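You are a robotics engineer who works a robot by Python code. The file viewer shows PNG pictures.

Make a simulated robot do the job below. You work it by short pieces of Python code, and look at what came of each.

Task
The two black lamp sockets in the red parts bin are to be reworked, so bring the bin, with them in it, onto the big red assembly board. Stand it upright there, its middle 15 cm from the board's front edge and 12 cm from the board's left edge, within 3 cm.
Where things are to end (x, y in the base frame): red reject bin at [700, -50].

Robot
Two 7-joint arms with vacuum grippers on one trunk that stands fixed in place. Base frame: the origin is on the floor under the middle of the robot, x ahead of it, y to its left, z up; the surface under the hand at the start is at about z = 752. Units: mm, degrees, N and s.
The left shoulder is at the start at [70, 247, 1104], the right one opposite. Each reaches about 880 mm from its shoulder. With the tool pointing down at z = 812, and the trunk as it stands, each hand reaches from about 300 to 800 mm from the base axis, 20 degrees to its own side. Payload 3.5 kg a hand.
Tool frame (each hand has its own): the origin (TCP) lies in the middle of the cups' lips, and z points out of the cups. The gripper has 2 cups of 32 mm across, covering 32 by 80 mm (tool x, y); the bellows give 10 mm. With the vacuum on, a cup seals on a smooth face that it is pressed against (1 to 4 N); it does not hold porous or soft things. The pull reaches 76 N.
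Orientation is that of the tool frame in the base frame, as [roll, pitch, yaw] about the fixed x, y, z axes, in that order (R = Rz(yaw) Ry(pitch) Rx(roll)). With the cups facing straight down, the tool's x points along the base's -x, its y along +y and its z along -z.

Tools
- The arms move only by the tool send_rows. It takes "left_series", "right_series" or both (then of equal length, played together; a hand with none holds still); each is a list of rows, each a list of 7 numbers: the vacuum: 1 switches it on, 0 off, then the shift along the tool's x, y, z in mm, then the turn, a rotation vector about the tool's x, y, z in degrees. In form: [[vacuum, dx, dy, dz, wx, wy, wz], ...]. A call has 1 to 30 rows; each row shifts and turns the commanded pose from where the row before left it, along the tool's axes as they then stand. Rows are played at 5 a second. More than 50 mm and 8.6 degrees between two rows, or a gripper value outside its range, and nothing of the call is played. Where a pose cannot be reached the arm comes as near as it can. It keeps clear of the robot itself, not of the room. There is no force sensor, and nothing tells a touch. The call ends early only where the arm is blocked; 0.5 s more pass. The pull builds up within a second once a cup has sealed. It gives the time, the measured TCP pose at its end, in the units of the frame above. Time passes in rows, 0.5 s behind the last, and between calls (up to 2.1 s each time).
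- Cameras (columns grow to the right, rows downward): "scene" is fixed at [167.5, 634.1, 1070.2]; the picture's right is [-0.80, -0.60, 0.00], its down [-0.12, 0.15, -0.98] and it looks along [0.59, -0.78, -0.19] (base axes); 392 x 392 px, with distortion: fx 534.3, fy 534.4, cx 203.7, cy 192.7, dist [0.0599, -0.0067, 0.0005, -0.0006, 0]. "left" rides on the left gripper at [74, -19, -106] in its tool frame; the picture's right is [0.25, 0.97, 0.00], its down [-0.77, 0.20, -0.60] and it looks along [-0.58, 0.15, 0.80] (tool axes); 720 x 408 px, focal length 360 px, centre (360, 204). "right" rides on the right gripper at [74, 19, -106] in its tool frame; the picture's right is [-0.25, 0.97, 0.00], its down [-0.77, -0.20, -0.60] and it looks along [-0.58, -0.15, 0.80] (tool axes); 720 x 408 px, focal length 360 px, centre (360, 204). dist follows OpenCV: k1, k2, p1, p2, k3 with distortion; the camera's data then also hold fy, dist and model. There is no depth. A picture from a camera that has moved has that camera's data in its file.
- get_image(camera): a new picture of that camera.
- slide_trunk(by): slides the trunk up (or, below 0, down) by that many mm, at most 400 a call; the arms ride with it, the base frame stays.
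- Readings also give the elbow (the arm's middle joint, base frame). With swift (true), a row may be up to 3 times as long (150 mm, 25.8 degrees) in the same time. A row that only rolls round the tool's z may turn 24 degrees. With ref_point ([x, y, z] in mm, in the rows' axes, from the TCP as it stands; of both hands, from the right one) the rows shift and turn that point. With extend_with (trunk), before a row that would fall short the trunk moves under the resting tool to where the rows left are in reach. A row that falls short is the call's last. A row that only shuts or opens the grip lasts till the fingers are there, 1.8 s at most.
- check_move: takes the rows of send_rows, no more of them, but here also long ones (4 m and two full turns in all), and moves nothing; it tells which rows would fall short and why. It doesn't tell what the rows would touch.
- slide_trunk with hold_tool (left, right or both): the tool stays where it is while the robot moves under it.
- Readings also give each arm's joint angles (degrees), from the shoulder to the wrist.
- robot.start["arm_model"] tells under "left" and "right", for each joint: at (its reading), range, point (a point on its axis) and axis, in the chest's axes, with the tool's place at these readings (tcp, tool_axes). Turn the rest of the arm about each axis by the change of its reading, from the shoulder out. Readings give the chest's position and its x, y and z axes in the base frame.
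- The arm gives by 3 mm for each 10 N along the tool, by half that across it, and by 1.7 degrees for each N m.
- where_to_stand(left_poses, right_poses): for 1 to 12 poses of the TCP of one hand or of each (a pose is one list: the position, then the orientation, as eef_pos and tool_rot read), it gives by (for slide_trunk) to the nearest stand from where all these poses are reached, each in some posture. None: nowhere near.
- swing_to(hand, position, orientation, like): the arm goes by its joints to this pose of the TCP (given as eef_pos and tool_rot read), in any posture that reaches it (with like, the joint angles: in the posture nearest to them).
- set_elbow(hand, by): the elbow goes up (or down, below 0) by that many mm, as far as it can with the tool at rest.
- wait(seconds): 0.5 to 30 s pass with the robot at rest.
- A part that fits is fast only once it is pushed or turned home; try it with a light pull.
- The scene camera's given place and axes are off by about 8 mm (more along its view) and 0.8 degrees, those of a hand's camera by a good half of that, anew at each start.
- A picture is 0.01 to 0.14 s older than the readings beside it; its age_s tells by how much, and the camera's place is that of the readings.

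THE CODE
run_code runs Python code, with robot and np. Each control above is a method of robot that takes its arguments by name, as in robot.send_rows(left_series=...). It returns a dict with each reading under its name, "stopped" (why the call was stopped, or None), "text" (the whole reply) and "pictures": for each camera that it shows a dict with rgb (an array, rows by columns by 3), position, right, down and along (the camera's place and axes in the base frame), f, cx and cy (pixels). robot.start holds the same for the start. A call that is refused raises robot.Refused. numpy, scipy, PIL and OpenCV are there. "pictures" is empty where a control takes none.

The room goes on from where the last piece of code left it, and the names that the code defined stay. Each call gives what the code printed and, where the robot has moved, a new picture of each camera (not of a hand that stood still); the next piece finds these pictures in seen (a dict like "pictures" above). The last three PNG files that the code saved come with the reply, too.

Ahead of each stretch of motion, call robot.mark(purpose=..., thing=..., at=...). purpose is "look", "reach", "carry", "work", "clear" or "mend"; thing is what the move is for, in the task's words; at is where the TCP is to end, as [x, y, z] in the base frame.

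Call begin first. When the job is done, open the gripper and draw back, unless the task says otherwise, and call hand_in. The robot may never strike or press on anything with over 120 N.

Request:
begin()

```text
The code runs in /workdir/runs/start0.
time: 0.0
left_eef_pos: [527.1, 356.0, 996.4]
left_tool_rot: [180.0, 0.0, 180.0]
left_joint angles: [149.0, 2.1, -17.9, 103.5, -10.7, -45.8, -8.8]
left_elbow: [279.5, 268.8, 1395.7]
right_eef_pos: [550.3, -219.4, 981.1]
right_tool_rot: [-180.0, 0.1, 179.9]
right_joint angles: [133.8, 22.9, 43.4, 97.0, 59.0, -36.2, -22.5]
right_elbow: [329.8, -365.7, 1316.9]
trunk travel left (down, up): [-600.0, 240.0]
chest position: [0.6, -0.1, 1104.1]
chest axes: [[1.0, 0.0, -0.0002], [0.0, 1.0, 0.0], [0.0002, 0.0, 1.0]]
at 0 s; pictures: scene, right, left
```

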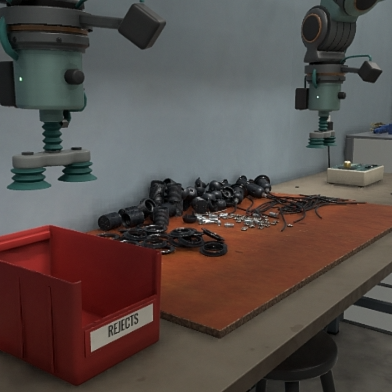

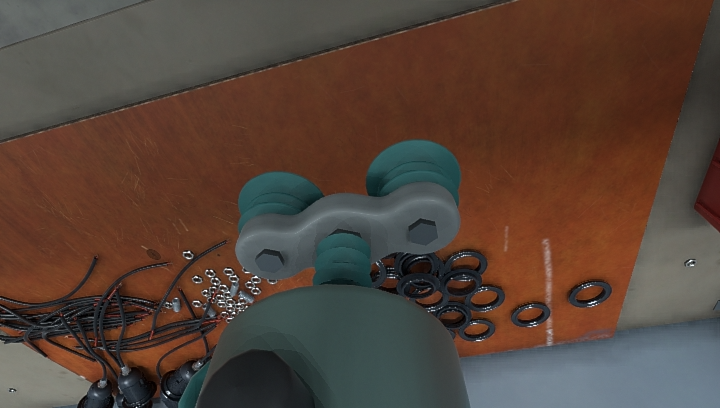

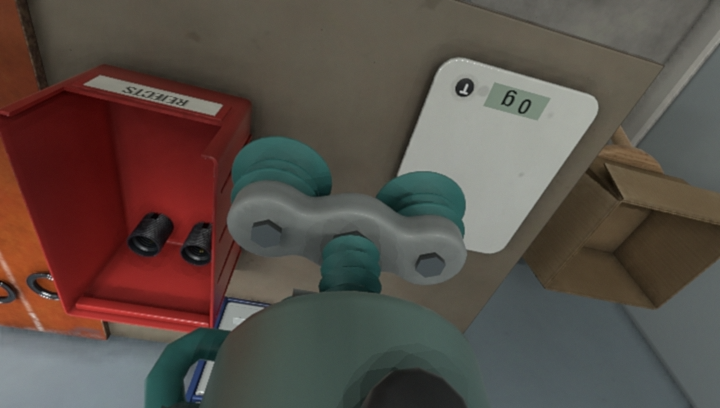

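```python
import numpy as np, cv2
from PIL import Image
s=robot.start
print(s.keys())
for k,v in s.items():
    if k not in('pictures','text'): print(k,v)
for k,p in s['pictures'].items():
    print(k,{a:b for a,b in p.items() if a!='rgb'})
    im=Image.fromarray(p['rgb']); f=3 if k=='scene' else 2
    im.resize((im.width*f,im.height*f),Image.LANCZOS).save(f'{k}0.png')
```

```text
dict_keys(['stopped', 'text', 'time', 'left_eef_pos', 'left_tool_rot', 'left_joint angles', 'left_elbow', 'right_eef_pos', 'right_tool_rot', 'right_joint angles', 'right_elbow', 'trunk travel left (down, up)', 'chest position', 'chest axes', 'pictures', 'arm_model'])
stopped None
time 0.0
left_eef_pos [527.1, 356.0, 996.4]
left_tool_rot [180.0, 0.0, 180.0]
left_joint angles [149.0, 2.1, -17.9, 103.5, -10.7, -45.8, -8.8]
left_elbow [279.5, 268.8, 1395.7]
right_eef_pos [550.3, -219.4, 981.1]
right_tool_rot [-180.0, 0.1, 179.9]
right_joint angles [133.8, 22.9, 43.4, 97.0, 59.0, -36.2, -22.5]
right_elbow [329.8, -365.7, 1316.9]
trunk travel left (down, up) [-600.0, 240.0]
chest position [0.6, -0.1, 1104.1]
chest axes [[1.0, 0.0, -0.0002], [0.0, 1.0, 0.0], [0.0002, 0.0, 1.0]]
arm_model {'left': {'at': [149.0, 2.05, -17.9, 103.5, -10.67, -45.75, -8.78], 'range': [[-66.0, 170.0], [-23.0, 147.0], [-147.0, 147.0], [2.0, 144.0], [-84.0, 84.0], [-115.0, 115.0], [-172.0, 172.0]], 'point': [[69.8, 174.2, 0.1], [69.8, 246.7, 0.1], [125.0, 250.5, 91.9], [278.8, 269.0, 290.6], [471.2, 346.7, 137.3], [526.2, 355.2, 83.1], [526.2, 355.2, 28.1]], 'axis': [[0.0, -1.0, 0.0], [-0.8572, 0.0, 0.5149], [-0.5146, -0.0358, -0.8567], [-0.2811, 0.951, 0.1291], [0.6895, 0.1066, 0.7164], [0.1527, -0.9883, 0.0001], [-0.0002, 0.0, 1.0]], 'slides': [False, False, False, False, False, False, False], 'tcp': [526.2, 355.2, -106.9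], 'tool_axes': [[-1.0, 0.0, -0.0002], [0.0, 1.0, 0.0], [0.0002, 0.0, -1.0]]}, 'right': {'at': [133.76, 22.92, 43.41, 96.99, 59.04, -36.24, -22.53], 'range': [[-66.0, 170.0], [-23.0, 147.0], [-147.0, 147.0], [2.0, 144.0], [-84.0, 84.0], [-115.0, 115.0], [-172.0, 172.0]], 'point': [[69.8, -174.2, 0.1], [69.8, -246.7, 0.1], [141.1, -288.5, 68.4], [329.1, -366.2, 217.1], [508.3, -202.8, 129.4], [550.7, -220.3, 66.7], [550.7, -220.3, 11.7]], 'axis': [[0.0, -1.0, 0.0], [0.6918, 0.0, -0.7221], [0.6651, -0.3894, 0.6372], [-0.2711, 0.6691, 0.692], [-0.7449, 0.3095, -0.5911], [-0.3833, -0.9236, -0.0005], [0.0, 0.0005, -1.0]], 'slides': [False, False, False, False, False, False, False], 'tcp': [550.7, -220.2, -123.3], 'tool_axes': [[-1.0, 0.0002, 0.0], [0.0002, 1.0, 0.0005], [0.0, 0.0005, -1.0]]}}
scene {'position': array([ 167.5,  634.1, 1070.2]), 'right': array([-0.7978, -0.603 ,  0.    ]), 'down': array([-0.1158,  0.1532, -0.9814]), 'along': array([ 0.5917, -0.7829, -0.192 ]), 'f': 534.3, 'cx': 203.7, 'cy': 192.7, 'fy': 534.4, 'dist': array([ 0.0599, -0.0067,  0.0005, -0.0006,  0.    ]), 'model': 'radial', 'age_s': 0.025}
right {'position': array([ 477.1, -202.2, 1086.6]), 'right': array([ 0.2545,  0.967 , -0.001 ]), 'down': array([ 0.7703, -0.2021,  0.6048]), 'along': array([ 0.5847, -0.1548, -0.7964]), 'f': 360.2, 'cx': 360.0, 'cy': 204.0, 'age_s': 0.024}
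left {'position': array([ 451.1,  335.7, 1103.8]), 'right': array([-2.517e-01,  9.678e-01, -6.000e-04]), 'down': array([0.7709, 0.2008, 0.6046]), 'along': array([ 0.5852,  0.1517, -0.7966]), 'f': 360.2, 'cx': 360.0, 'cy': 204.0, 'age_s': 0.049}
at 0 s; pictures: scene0.png, right0.png, left0.png
```

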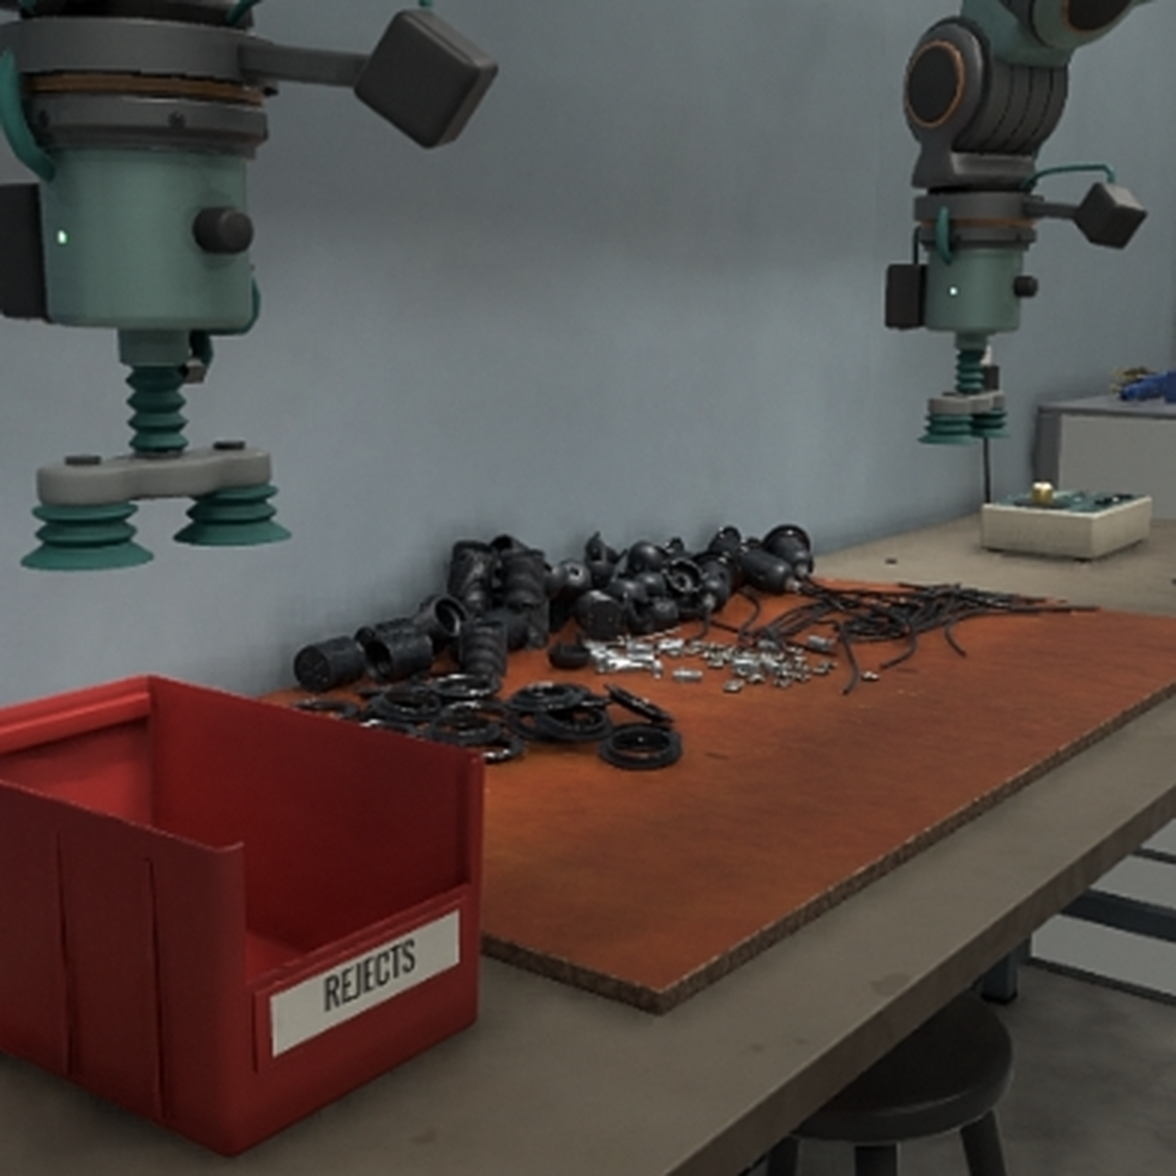

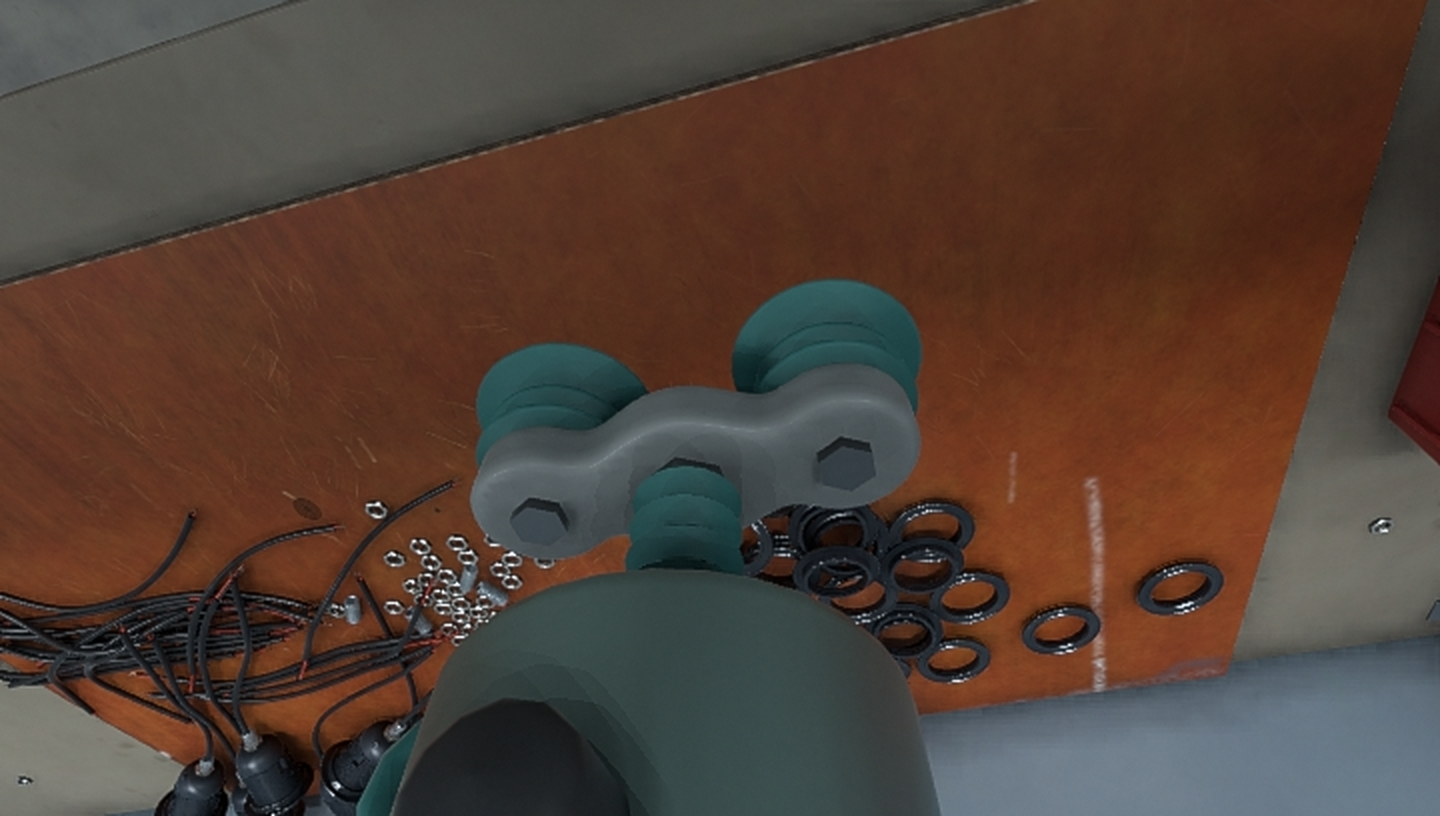

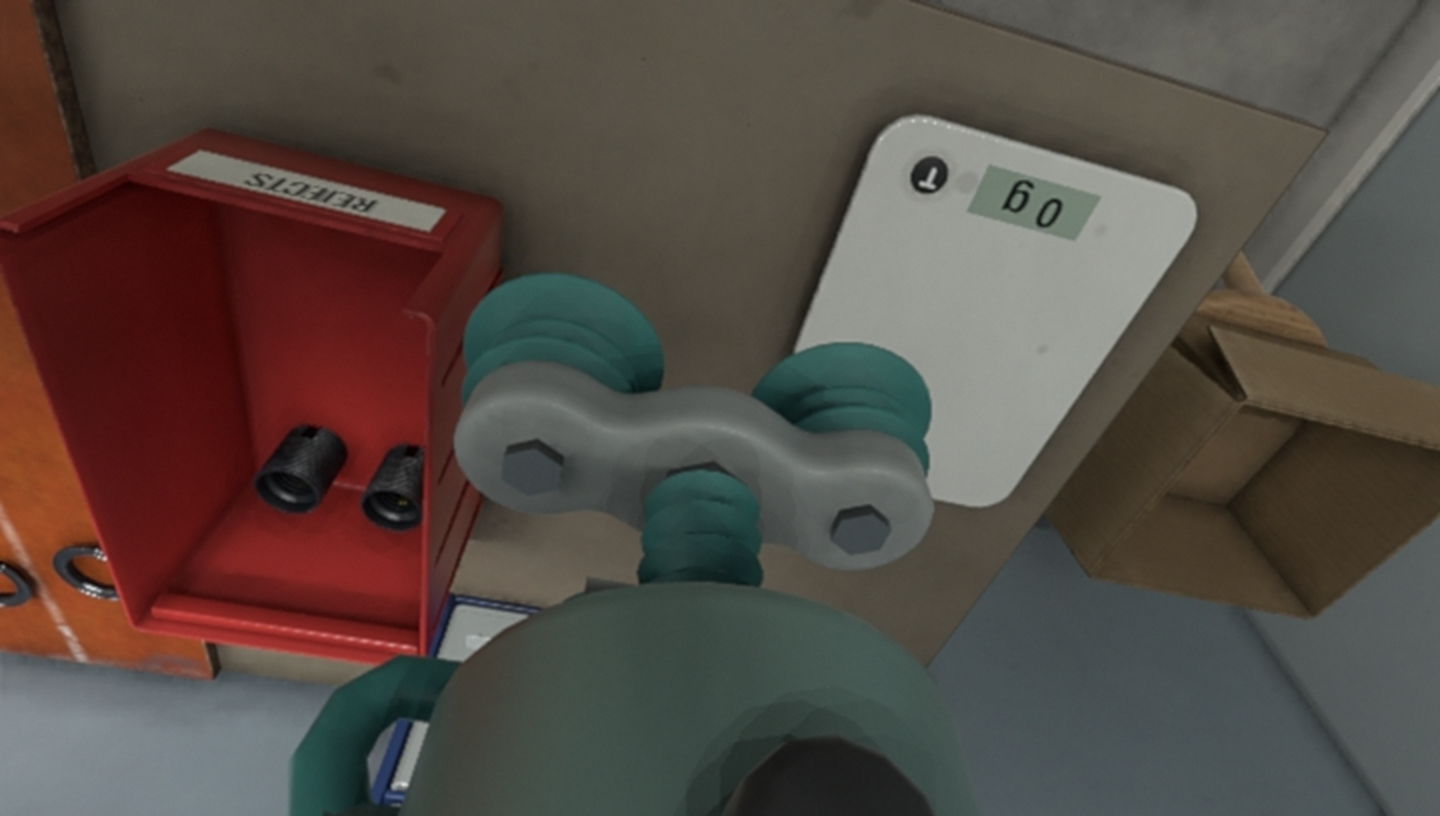

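```python
from scipy.spatial.transform import Rotation as Rot
P0=s['pictures']
def ray(p,u,v):
    if 'dist' in p:
        K=np.array([[p['f'],0,p['cx']],[0,p.get('fy',p['f']),p['cy']],[0,0,1]])
        x,y=cv2.undistortPoints(np.array([[[u,v]]],float),K,np.array(p['dist'],float))[0,0]
    else:
        x,y=(u-p['cx'])/p['f'],(v-p['cy'])/p['f']
    d=np.array(p['along'])+x*np.array(p['right'])+y*np.array(p['down'])
    return np.array(p['position'],float),d/np.linalg.norm(d)
def onz(p,u,v,z):
    o,d=ray(p,u,v); return o+d*(z-o[2])/d[2]
def tri(*obs):
    A=np.zeros((3,3));b=np.zeros(3);R=[]
    for p,u,v in obs:
        o,d=ray(p,u,v);M=np.eye(3)-np.outer(d,d);A+=M;b+=M@o;R.append((o,M))
    X=np.linalg.solve(A,b)
    return X.round(1),[round(float(np.linalg.norm(M@(X-o))),1) for o,M in R]
def proj(p,X):
    X=np.atleast_2d(X)-np.array(p['position'])
    c=np.stack([X@p['right'],X@p['down'],X@p['along']],1)
    if 'dist' in p:
        K=np.array([[p['f'],0,p['cx']],[0,p.get('fy',p['f']),p['cy']],[0,0,1]])
        return cv2.projectPoints(c,np.zeros(3),np.zeros(3),K,np.array(p['dist'],float))[0][:,0]
    return np.stack([p['cx']+p['f']*c[:,0]/c[:,2],p['cy']+p['f']*c[:,1]/c[:,2]],1)
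def crop(p,x0,y0,x1,y1,f,name,gain=1.0,step=20):
    a=np.clip(p['rgb'][y0:y1,x0:x1].astype(float)*gain,0,255).astype(np.uint8)
    a=cv2.resize(a,None,fx=f,fy=f,interpolation=cv2.INTER_CUBIC)
    for x in range((x0//step+1)*step,x1,step):
        X=int((x-x0+.5)*f);cv2.line(a,(X,0),(X,8),(255,255,0),1);cv2.putText(a,str(x),(X-12,20),0,.4,(255,255,0),1)
    for y in range((y0//step+1)*step,y1,step):
        Y=int((y-y0+.5)*f);cv2.line(a,(0,Y),(8,Y),(255,255,0),1);cv2.putText(a,str(y),(10,Y+4),0,.4,(255,255,0),1)
    Image.fromarray(a).save(name)
crop(P0['left'],0,40,280,360,4,'a.png',1.7)
crop(P0['scene'],0,210,240,392,5,'b.png',1.7)
crop(P0['right'],500,0,720,380,3,'c.png',1.7)
```

```text
at 0 s; pictures: a.png, b.png, c.png
```

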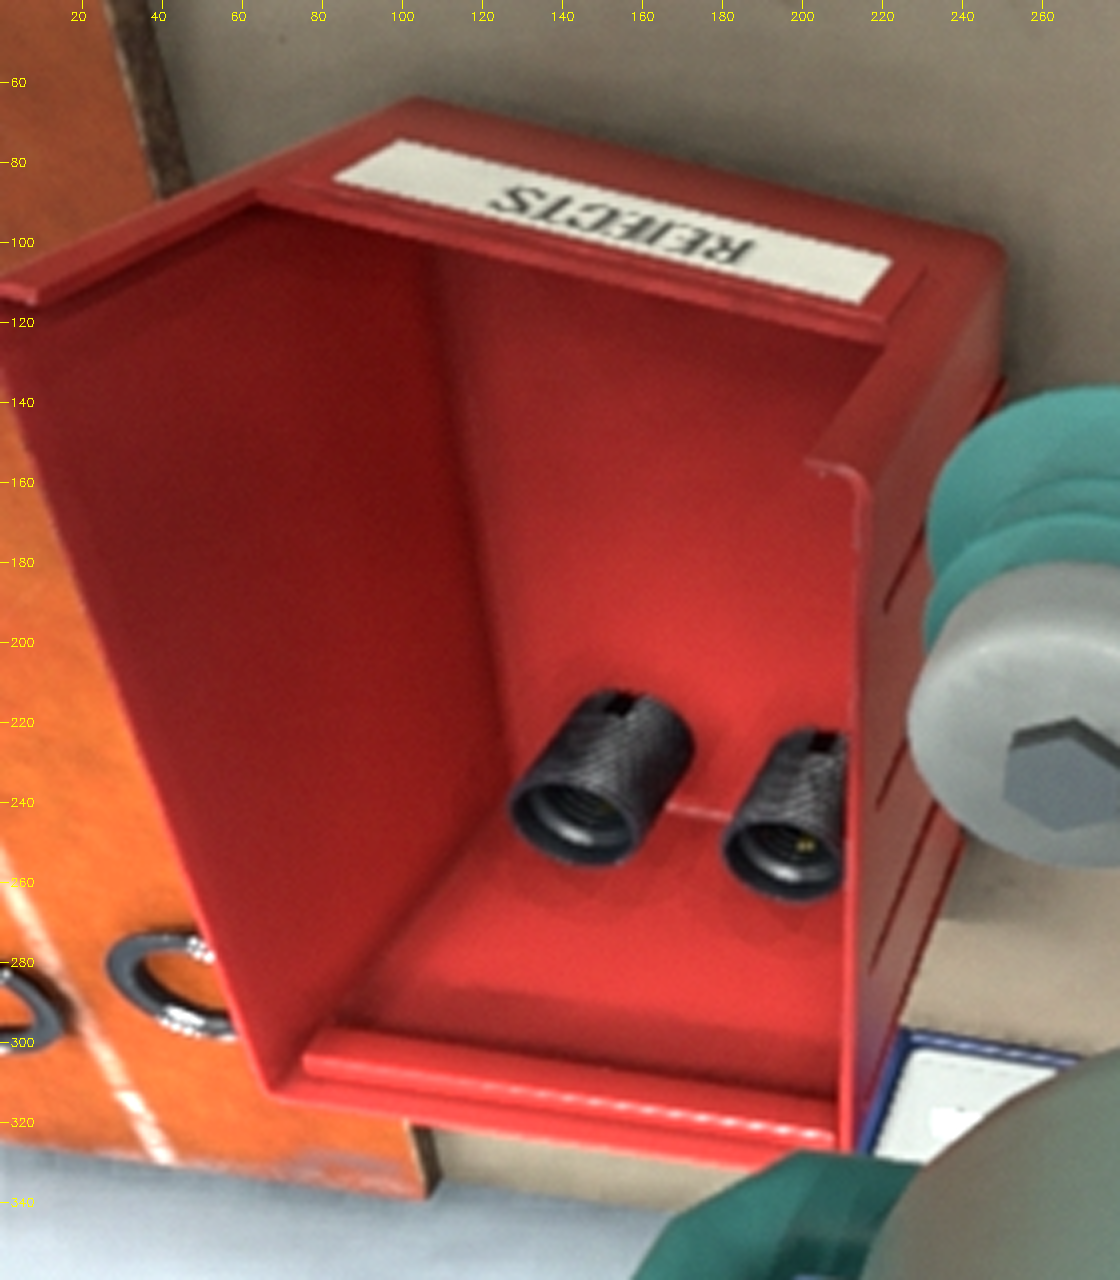

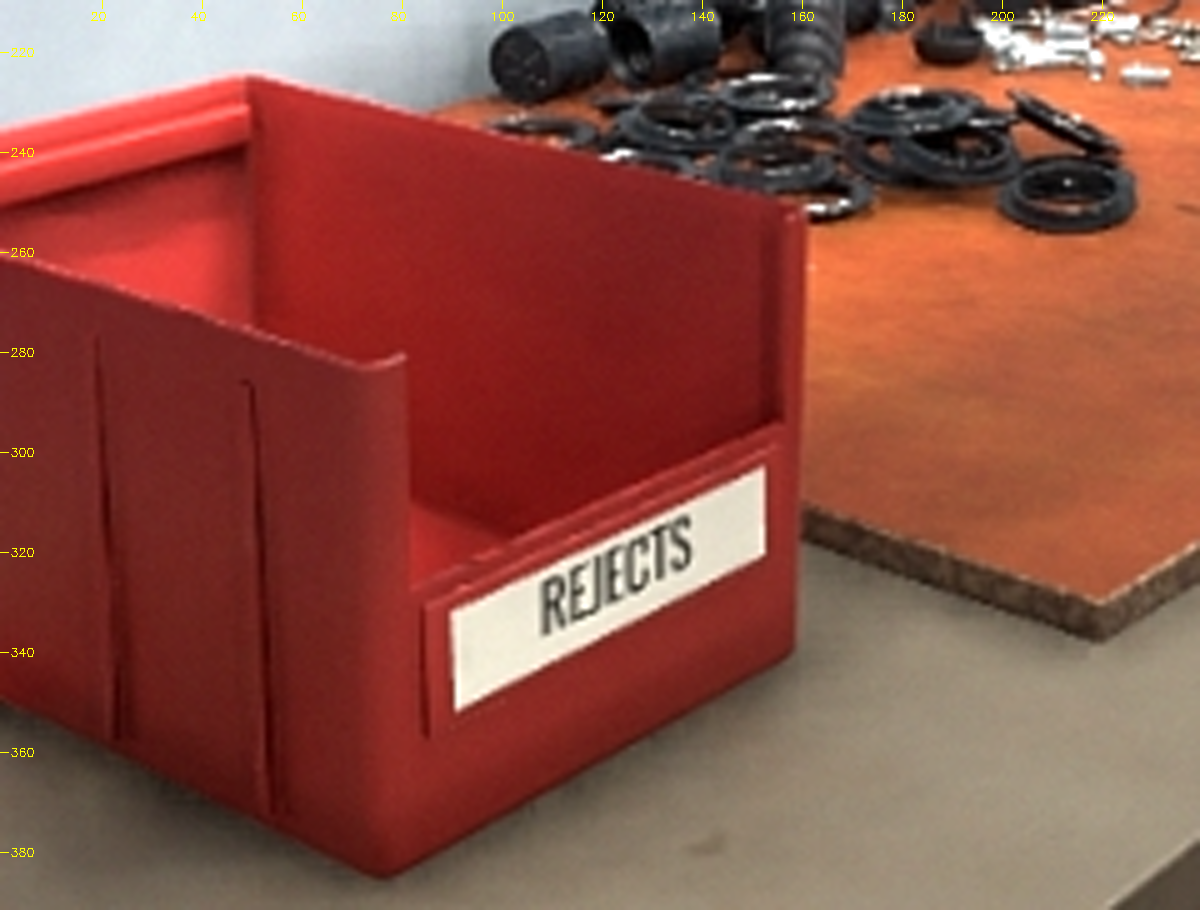

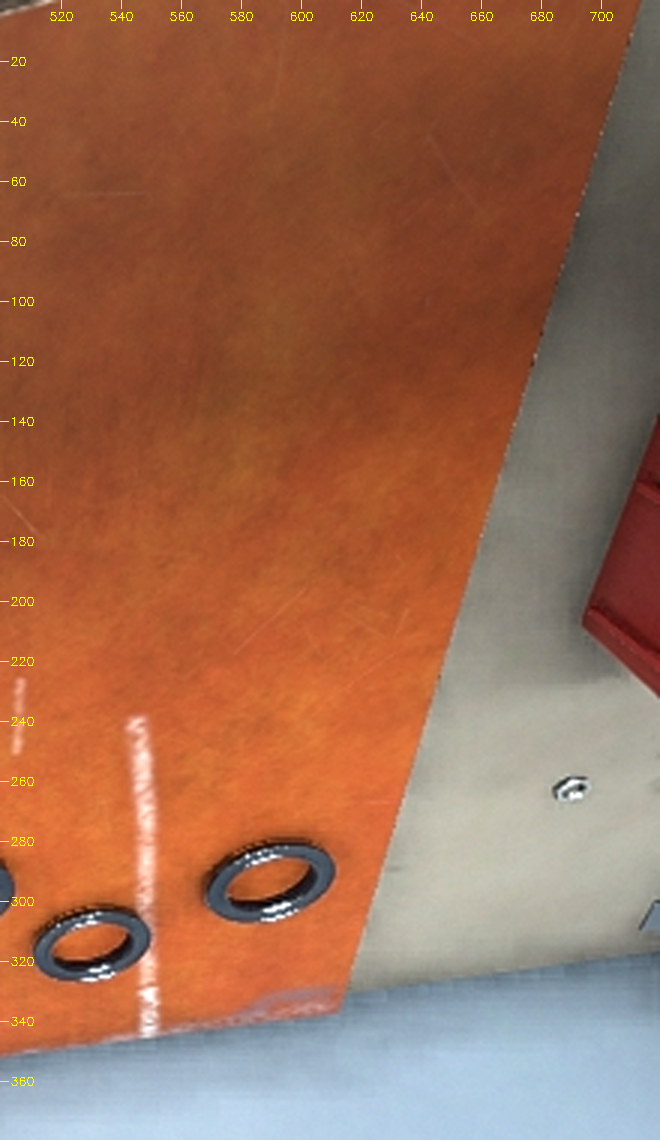

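```python
L,S,Rr=P0['left'],P0['scene'],P0['right']
def l(x,y): return (L,x/4-.5,40+y/4-.5)
def sc(x,y): return (S,x/5-.5,210+y/5-.5)
def r(x,y): return (Rr,500+x/3-.5,y/3-.5)
pts={'lab TL':(l(860,303),sc(450,610)),'lab BL':(l(893,260),sc(456,712)),'lab TR':(l(333,179),sc(765,466)),'lab BR':(l(399,140),sc(766,553)),
'top FL inner':(l(808,461),sc(404,354)),'top FR inner':(l(36,294),sc(786,207)),'top BR':(l(268,1095),sc(248,74)),
'notch R':(l(255,198),sc(783,424)),
'board BL':(l(428,1198),r(341,1012)),
'ring':(l(188,985),r(270,880)),
}
for k,v in pts.items(): print(k,tri(*v))
for z in (752,762):
    print(z)
    print('bin bottom FL',onz(*l(1000,245),z),onz(*sc(385,878),z))
    print('bin bottom FR',onz(*l(415,97),z),onz(*sc(795,652),z))
    print('bin bottom BR',onz(*r(583,622),z))
    print('board corner',onz(*sc(1100,605),z),onz(*sc(1100,640),z))
    print('board left edge',onz(*r(638,0),z),onz(*r(341,1012),z),onz(*l(105,0),z),onz(*l(160,195),z),onz(*l(428,1198),z))
    print('board front',onz(Rr,0,143.5,z),onz(Rr,517,1,z))
    print('rings',onz(*r(270,880),z),onz(*r(92,943),z),onz(Rr,466,262,z),onz(Rr,420,262,z))
    print('sock',onz(*l(630,745),z),onz(*l(825,780),z))
```

```text
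lab TL (array([620.5, 244.4, 790.8]), [6.4, 6.4])
lab BL (array([620.2, 244.2, 765.5]), [6.3, 6.3])
lab TR (array([620. , 135. , 791.3]), [7.9, 7.9])
lab BR (array([619.2, 135.7, 767.3]), [8.2, 8.2])
top FL inner (array([622.7, 254. , 855.3]), [5.7, 5.7])
top FR inner (array([618.4, 126.9, 861.4]), [8.0, 8.0])
top BR (array([891.3,  94. , 844.9]), [5.8, 5.8])
notch R (array([625.1, 122.4, 797.9]), [7.8, 7.8])
board BL (array([1088.1,   59.9,  755.2]), [3.0, 3.0])
ring (array([950.9,   5.1, 763.2]), [3.5, 3.5])
752
bin bottom FL [611.24726618 262.1438665  752.        ] [601.45715602 289.32821012 752.        ]
bin bottom FR [609.49038231 125.51313449 752.        ] [600.44899689 157.55879121 752.        ]
bin bottom BR [826.07928578 110.13315661 752.        ]
board corner [553.4067392   88.43592713 752.        ] [541.64503044 104.98155422 752.        ]
board left edge [593.31021377  63.36116576 752.        ] [1087.72878313   60.27684659  752.        ] [604.23632468  60.70655947 752.        ] [650.53497232  60.76908383 752.        ] [1100.414826     55.19078866  752.        ]
board front [ 552.06366173 -607.79979101  752.        ] [554.0104496  -90.26811898 752.        ]
rings [960.92761575  10.30924228 752.        ] [990.54474324 -70.85897665 752.        ] [ 852.04534762 -155.67943163  752.        ] [ 836.55996347 -214.76952413  752.        ]
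sock [809.31184843 159.00050266 752.        ] [809.0914985  219.67993119 752.        ]
762
bin bottom FL [606.69504144 264.23471737 762.        ] [587.81928185 300.16327579 762.        ]
bin bottom FR [604.98809743 131.48774692 762.        ] [586.84280591 172.53494485 762.        ]
bin bottom BR [815.64954024 100.7986331  762.        ]
board corner [541.2789347  105.58438951 762.        ] [529.88685852 121.61004089 762.        ]
board left edge [589.83710517  55.42449016 762.        ] [1069.4792678    52.43235028  762.        ] [599.88338765  68.52331446 762.        ] [644.86598505  68.58406155 762.        ] [1081.95789519   63.16433077  762.        ]
board front [ 549.82326538 -595.67786062  762.        ] [551.71187072 -93.61336348 762.        ]
rings [946.46773482   3.95809935 762.        ] [975.19971206 -74.78429116 762.        ] [ 840.83956915 -157.06976542  762.        ] [ 825.81698787 -214.39386591  762.        ]
sock [799.12959009 164.02322857 762.        ] [798.91550366 222.97782968 762.        ]
at 0 s; pictures: none, as the robot has not moved
```

```python
def toolT(rd,h):
    return np.array(rd[h+'_eef_pos'],float),Rot.from_euler('xyz',rd[h+'_tool_rot'],degrees=True).as_matrix()
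def overlay(p,polys,box,f,name,gain=1.5):
    x0,y0,x1,y1=box
    a=np.clip(p['rgb'][y0:y1,x0:x1].astype(float)*gain,0,255).astype(np.uint8)
    a=cv2.resize(a,None,fx=f,fy=f,interpolation=cv2.INTER_CUBIC)
    for X in polys:
        uv=(proj(p,X)-[x0,y0]+.5)*f
        cv2.polylines(a,[(uv*16).astype(np.int32)],False,(255,255,0),1,cv2.LINE_AA,4)
    Image.fromarray(a).save(name)
th=np.linspace(0,2*np.pi,60)
def cups(rd,h):
    t,R=toolT(rd,h)
    return [t+np.stack([16*np.cos(th),sy+16*np.sin(th),0*th],1)@R.T for sy in(-24,24)]
overlay(L,cups(s,'left'),(200,110,500,300),4,'a.png')
overlay(Rr,cups(s,'right'),(200,110,500,300),4,'b.png')
overlay(S,cups(s,'left')+cups(s,'right'),(0,100,392,210),4,'c.png')
```

```text
at 0 s; pictures: a.png, b.png, c.png
```

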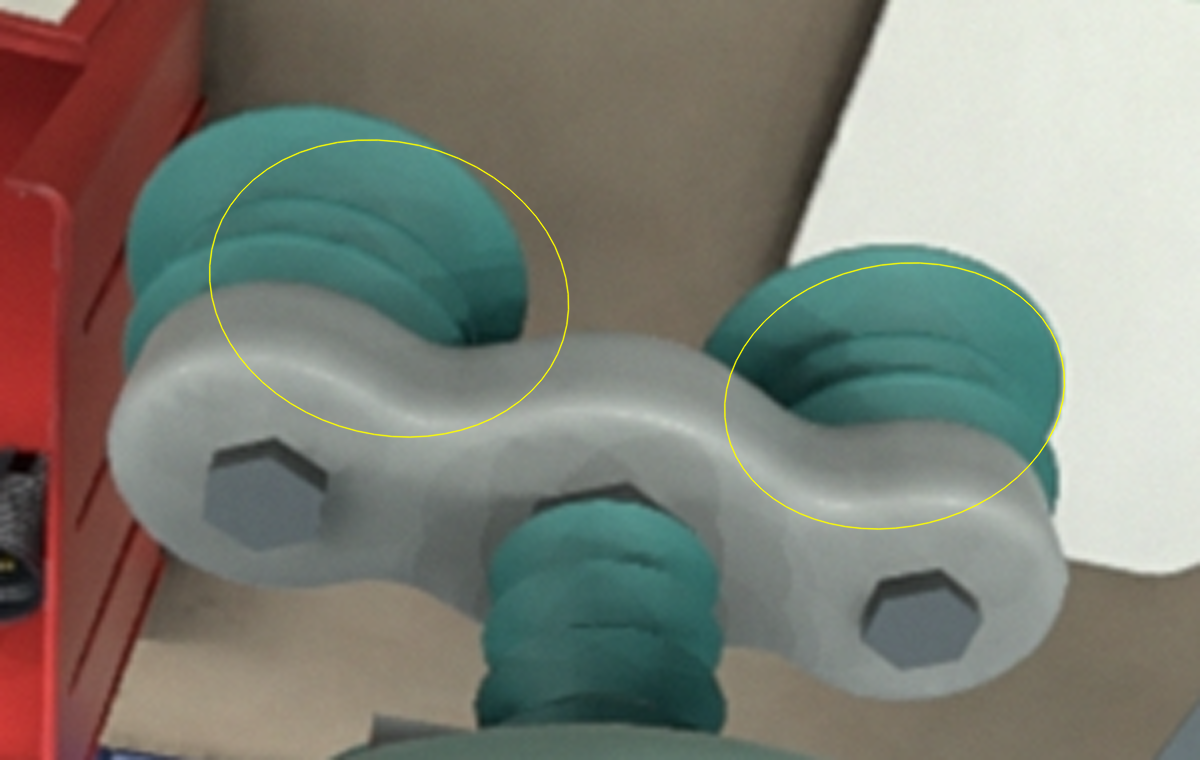

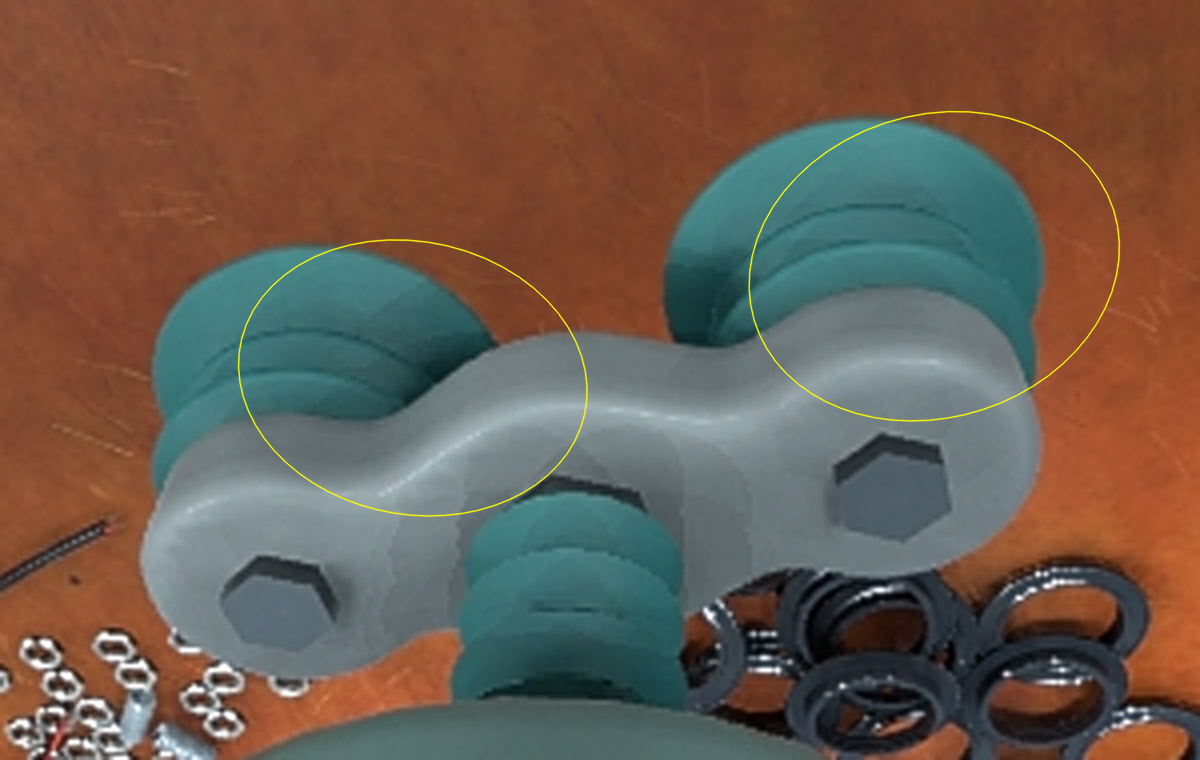

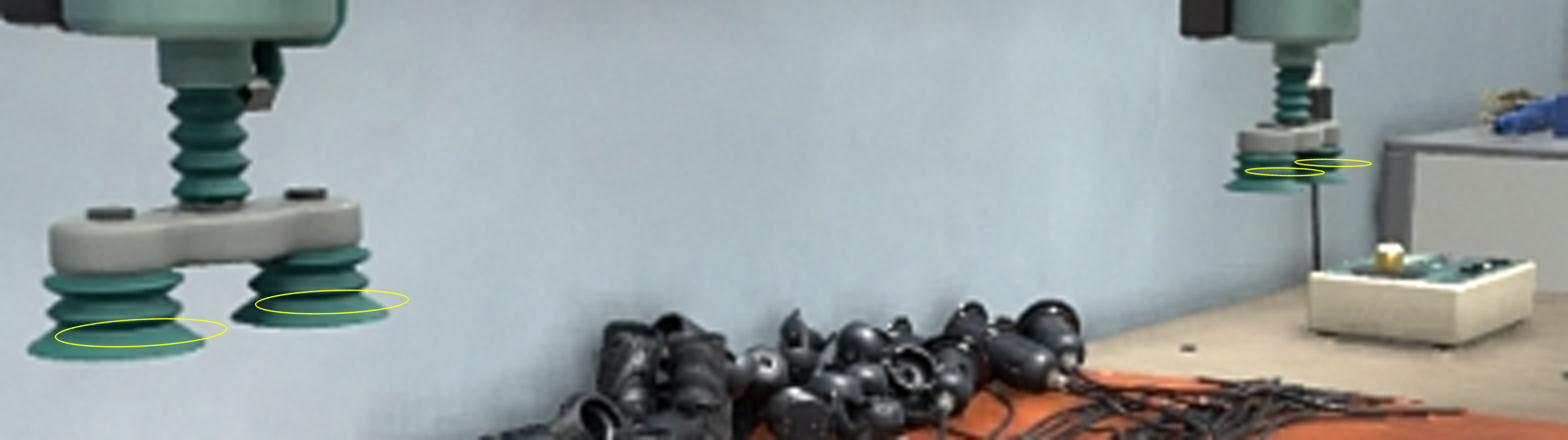

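```python
from scipy.optimize import least_squares
def corr(p,x):
    # x: shift along cam axes (mm), rotation vector in cam axes (deg)
    A=np.stack([p['right'],p['down'],p['along']],1).astype(float)
    U,_,V=np.linalg.svd(A);A=U@V
    B=A@Rot.from_rotvec(np.radians(x[3:])).as_matrix()
    q=dict(p);q['position']=np.array(p['position'])+A@x[:3];q['right'],q['down'],q['along']=B.T
    return q
def c4(x,y): return (200+x/4-.5,110+y/4-.5)
cupL=[[c4(*q) for q in[(128,250),(150,180),(215,125),(305,105),(400,122),(480,180),(527,285)]],[c4(*q) for q in[(708,345),(790,267),(895,244),(985,268),(1045,325),(1063,380)]]]
cupR=[[c4(*q) for q in[(153,375),(180,300),(235,260),(310,246),(400,268),(492,342)]],[c4(*q) for q in[(664,290),(700,195),(775,140),(870,119),(960,140),(1020,195),(1044,265)]]]
def s4(x,y): return np.array((x/4-.5,100+y/4-.5))
cupS={'left':{24:(s4(116,347),178/4),-24:(s4(310,316),157/4)},'right':{24:(s4(1263,188),78/4),-24:(s4(1309,179),76/4)}}
def cupres(p,rd,h,ob):
    t,R=toolT(rd,h);out=[]
    for sy,qs in zip((-24,24),ob):
        for q in qs:
            o,d=ray(p,*q);o=R.T@(o-t);d=R.T@d;X=o-d*o[2]/d[2]
            out.append((np.hypot(X[0],X[1]-sy)-16)/0.35)
    return out
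names=['lab TL','lab BL','lab TR','lab BR','top FL inner','top FR inner','top BR','notch R']
def unpack(x):
    return corr(L,x[:6]),corr(Rr,x[6:12]),corr(S,x[12:18]),x[18:]
def binpts(b):
    cx,cy,yaw,ln,w,ztop,zt,lw,lz0,lz1,lx,nw,nz=b[:13]
    Rz=Rot.from_euler('z',yaw,degrees=True).as_matrix()
    f=lambda a,b_,z:np.array([cx,cy,0])+Rz@np.array([a,b_,z])
    return f,{'lab TL':f(-ln/2-lx,lw/2,lz1),'lab BL':f(-ln/2-lx,lw/2,lz0),'lab TR':f(-ln/2-lx,-lw/2,lz1),'lab BR':f(-ln/2-lx,-lw/2,lz0),
     'top FL inner':f(-ln/2,nw/2,ztop),'top FR inner':f(-ln/2,-nw/2,ztop),'top BR':f(ln/2-1,-w/2+1,ztop),'notch R':f(-ln/2+1,-nw/2,nz)}
def lineres(p,uv,A,B):
    o,d=ray(p,*uv);n=np.cross(d,B-A);n/=np.linalg.norm(n)
    dist=n@(A-o);return dist/np.linalg.norm((A+B)/2-o)*p['f']
def res(x):
    l_,r_,s_,b=unpack(x);cam={id(L):l_,id(Rr):r_,id(S):s_}
    out=list(x[:3]/3)+list(x[3:6]/.35)+list(x[6:9]/3)+list(x[9:12]/.35)+list(x[12:15]/np.array([6,6,10]))+list(x[15:18]/.6)
    out+=list(np.array(cupres(l_,s,'left',cupL))/2)+list(np.array(cupres(r_,s,'right',cupR))/2)
    for h in cupS:
        t,R=toolT(s,h)
        for sy,(uv,wd) in cupS[h].items():
            out+=list((proj(s_,t+R@[0,sy,0])[0]-uv)/1.0)
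    f,bp=binpts(b)
    for k in names:
        for p,u,v in pts[k]: out+=list((proj(cam[id(p)],bp[k])[0]-[u,v])/(0.7 if 'lab' in k else 1.5))
    cx,cy,yaw,ln,w,ztop,zt=b[:7]
    def ln_(o,A,B,sig=1.): out.append(lineres(cam[id(o[0])],o[1:],A,B)/sig)
    for o in (l(0,365),l(130,730),l(250,1060),sc(300,87),sc(760,199)): ln_(o,f(-ln/2,-w/2,ztop),f(ln/2,-w/2,ztop))
    for o in (l(860,520),l(848,1100),sc(0,255),sc(330,360)): ln_(o,f(-ln/2,w/2-1,ztop),f(ln/2,w/2-1,ztop))
    for o in (l(300,1105),l(760,1168),sc(0,131),sc(220,77)): ln_(o,f(ln/2,-w/2,ztop),f(ln/2,w/2,ztop))
    for o in (l(450,103),l(960,228),sc(420,865),sc(770,667)): ln_(o,f(-ln/2+1,-w/2,zt+1),f(-ln/2+1,w/2,zt+1),1.5)
    for o in (sc(0,703),sc(340,868)): ln_(o,f(-ln/2,w/2-1,zt+1),f(ln/2,w/2-1,zt+1),1.5)
    for o in (r(655,425),r(590,600)): ln_(o,f(-ln/2,-w/2+1,zt+1),f(ln/2,-w/2+1,zt+1),1.5)
    bx,by,byaw,zb,bl=b[13:18]
    Rb=Rot.from_euler('z',byaw,degrees=True).as_matrix();g=lambda a,c,z:np.array([bx,by,0])+Rb@[a,c,z]
    out+=list(proj(s_,g(0,0,zb))[0]-sc(1100,605)[1:])+list(proj(s_,g(0,0,zt))[0]-sc(1100,640)[1:])
    out+=list(proj(l_,g(bl,0,zb))[0]-l(425,1198)[1:])+list(proj(r_,g(bl,0,zb))[0]-r(341,1012)[1:])
    for o in (r(638,0),r(535,358),l(105,0),l(160,195),sc(805,508)): ln_(o,g(0,0,zb),g(500,0,zb))
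    for o in ((Rr,0,143.5),(Rr,517,1),(S,391,230.5)): ln_(o,g(0,0,zb),g(0,-600,zb),1.5)
    out+=list(np.array(tri((l_,)+l(188,985)[1:],(r_,)+r(270,880)[1:])[1])*0)
    out.append((b[10]-1.5)/1); 
    return np.array(out)
x0=np.r_[np.zeros(18),725,185,0,210,145,860,742,110,765,790,1,128,798,552,62,0,752,540]
sol=least_squares(res,x0,loss='soft_l1')
np.set_printoptions(precision=2,suppress=True,linewidth=150)
print(sol.x[:18].reshape(3,6));
cov=np.linalg.inv(sol.jac.T@sol.jac);sd=np.sqrt(np.diag(cov))
for n,v,e in zip('cx,cy,yaw,ln,w,ztop,zt,lw,lz0,lz1,lx,nw,nz,bx,by,byaw,zb,bl'.split(','),sol.x[18:],sd[18:]): print(n,round(v,1),round(e,1))
print(res(sol.x))
```

```text
[[ 2.89  1.53  9.38  0.29  0.16 -0.18]
 [ 7.24 -0.81  1.26  0.01 -0.03  0.04]
 [ 0.21 -1.93  1.35  0.25  0.53 -0.36]]
cx 729.2 2.2
cy 197.4 1.2
yaw 0.1 0.3
ln 232.2 2.5
w 148.9 1.4
ztop 864.1 1.5
zt 740.9 2.2
lw 105.7 0.9
lz0 776.5 1.9
lz1 800.7 1.7
lx 1.8 0.7
nw 126.8 1.5
nz 808.6 2.2
bx 556.6 1.4
by 70.4 1.8
byaw -0.3 0.2
zb 750.3 1.9
bl 534.4 4.2
[ 0.96  0.51  3.13  0.83  0.45 -0.51  2.41 -0.27  0.42  0.04 -0.1   0.12  0.03 -0.32  0.13  0.41  0.88 -0.59  0.89  0.41  0.08  0.08  0.39  0.16
  0.35 -0.08 -0.01 -0.16 -0.48 -0.24  0.63  0.27  0.05  0.21  0.29 -0.15  0.24  0.37  0.15 -0.12 -0.09 -0.1  -0.16  0.51  0.13 -0.18 -0.2  -0.03
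  0.37  0.04  0.9   0.11 -0.14 -0.2   0.47  0.32  0.22  0.02 -0.48 -0.32 -0.48 -0.19 -0.08 -0.07  0.28  0.55 -0.17  0.27 -0.2   0.52 -0.3   0.28
  0.21  0.53 -0.14  1.66  0.13  0.33 -0.14  0.29 -0.21 -1.09  0.07 -0.2   0.52  0.05 -0.19 -0.08  0.4  -0.35  0.15  0.49  0.37 -0.25  0.35 -0.36
 -0.87 -0.53 -0.53  0.09 -0.21 -0.01  0.01  0.07  0.07 -0.12  0.03 -0.2  -0.5   0.17 -0.24  0.29  0.27  0.14  0.39 -0.2   0.14  0.13  0.53  0.24
 -1.87  0.    0.    0.28]
at 0 s; pictures: none, as the robot has not moved
```

```python
Lc,Rc,Sc,b=unpack(sol.x); XL,XR,XS=sol.x[:6],sol.x[6:12],sol.x[12:18]
def box(cx,cy,yaw,z0,ln=232,w=149,h=123):
    Rz=Rot.from_euler('z',yaw,degrees=True).as_matrix()
    c=np.array([[-1,-1,0],[1,-1,0],[1,1,0],[-1,1,0],[-1,-1,0]])*[ln/2,w/2,0]@Rz.T+[cx,cy,z0]
    up=np.array([0,0,h]);return [c,c+up]+[np.array([q,q+up]) for q in c[:4]]
circ=lambda x,y,z,r_:np.stack([x+r_*np.cos(th),y+r_*np.sin(th),z+0*th],1)
for z in (785,795,800,805):
    print(z,onz(Lc,*l(578,815)[1:],z),onz(Lc,*l(790,858)[1:],z), np.linalg.norm(onz(Lc,*l(510,805)[1:],z)-onz(Lc,*l(645,825)[1:],z)))
print('base near edge',onz(Lc,*l(622,690)[1:],744),onz(Lc,*l(822,728)[1:],744))
overlay(Lc,box(729,197,0,741)+[circ(705,197+y,744,16) for y in(-24,24)],(0,0,400,408),3,'a.png')
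overlay(Rc,box(700,-50,0,751)[:1],(300,0,720,408),3,'b.png')
for g in ([735,197],[720,197],[705,200],[690,200]):
    pl=[g[0]-729+700,g[1]-197-50]
    poses=[[*g,740,180,0,180],[*g,790,180,0,180],[*pl,790,180,0,180],[*pl,750,180,0,180]]
    try: print(g,pl,robot.where_to_stand(left_poses=poses)['text'])
    except Exception as e: print(g,e)
```

```text
785 [805.07 168.32 785.  ] [807.42 228.72 785.  ] 37.83300424574794
795 [793.93 173.83 795.  ] [796.19 232.29 795.  ] 36.62138430117209
800 [788.35 176.58 800.  ] [790.58 234.07 800.  ] 36.015574328884156
805 [782.78 179.33 805.  ] [784.97 235.86 805.  ] 35.409764356596234
base near edge [791.03 163.93 744.  ] [790.95 224.33 744.  ]
[735, 197] [706, -50] by: None
[720, 197] [691, -50] by: None
[705, 200] [676, -47] by: None
[690, 200] [661, -47] by: None
at 0 s; pictures: scene, a.png, b.png
```

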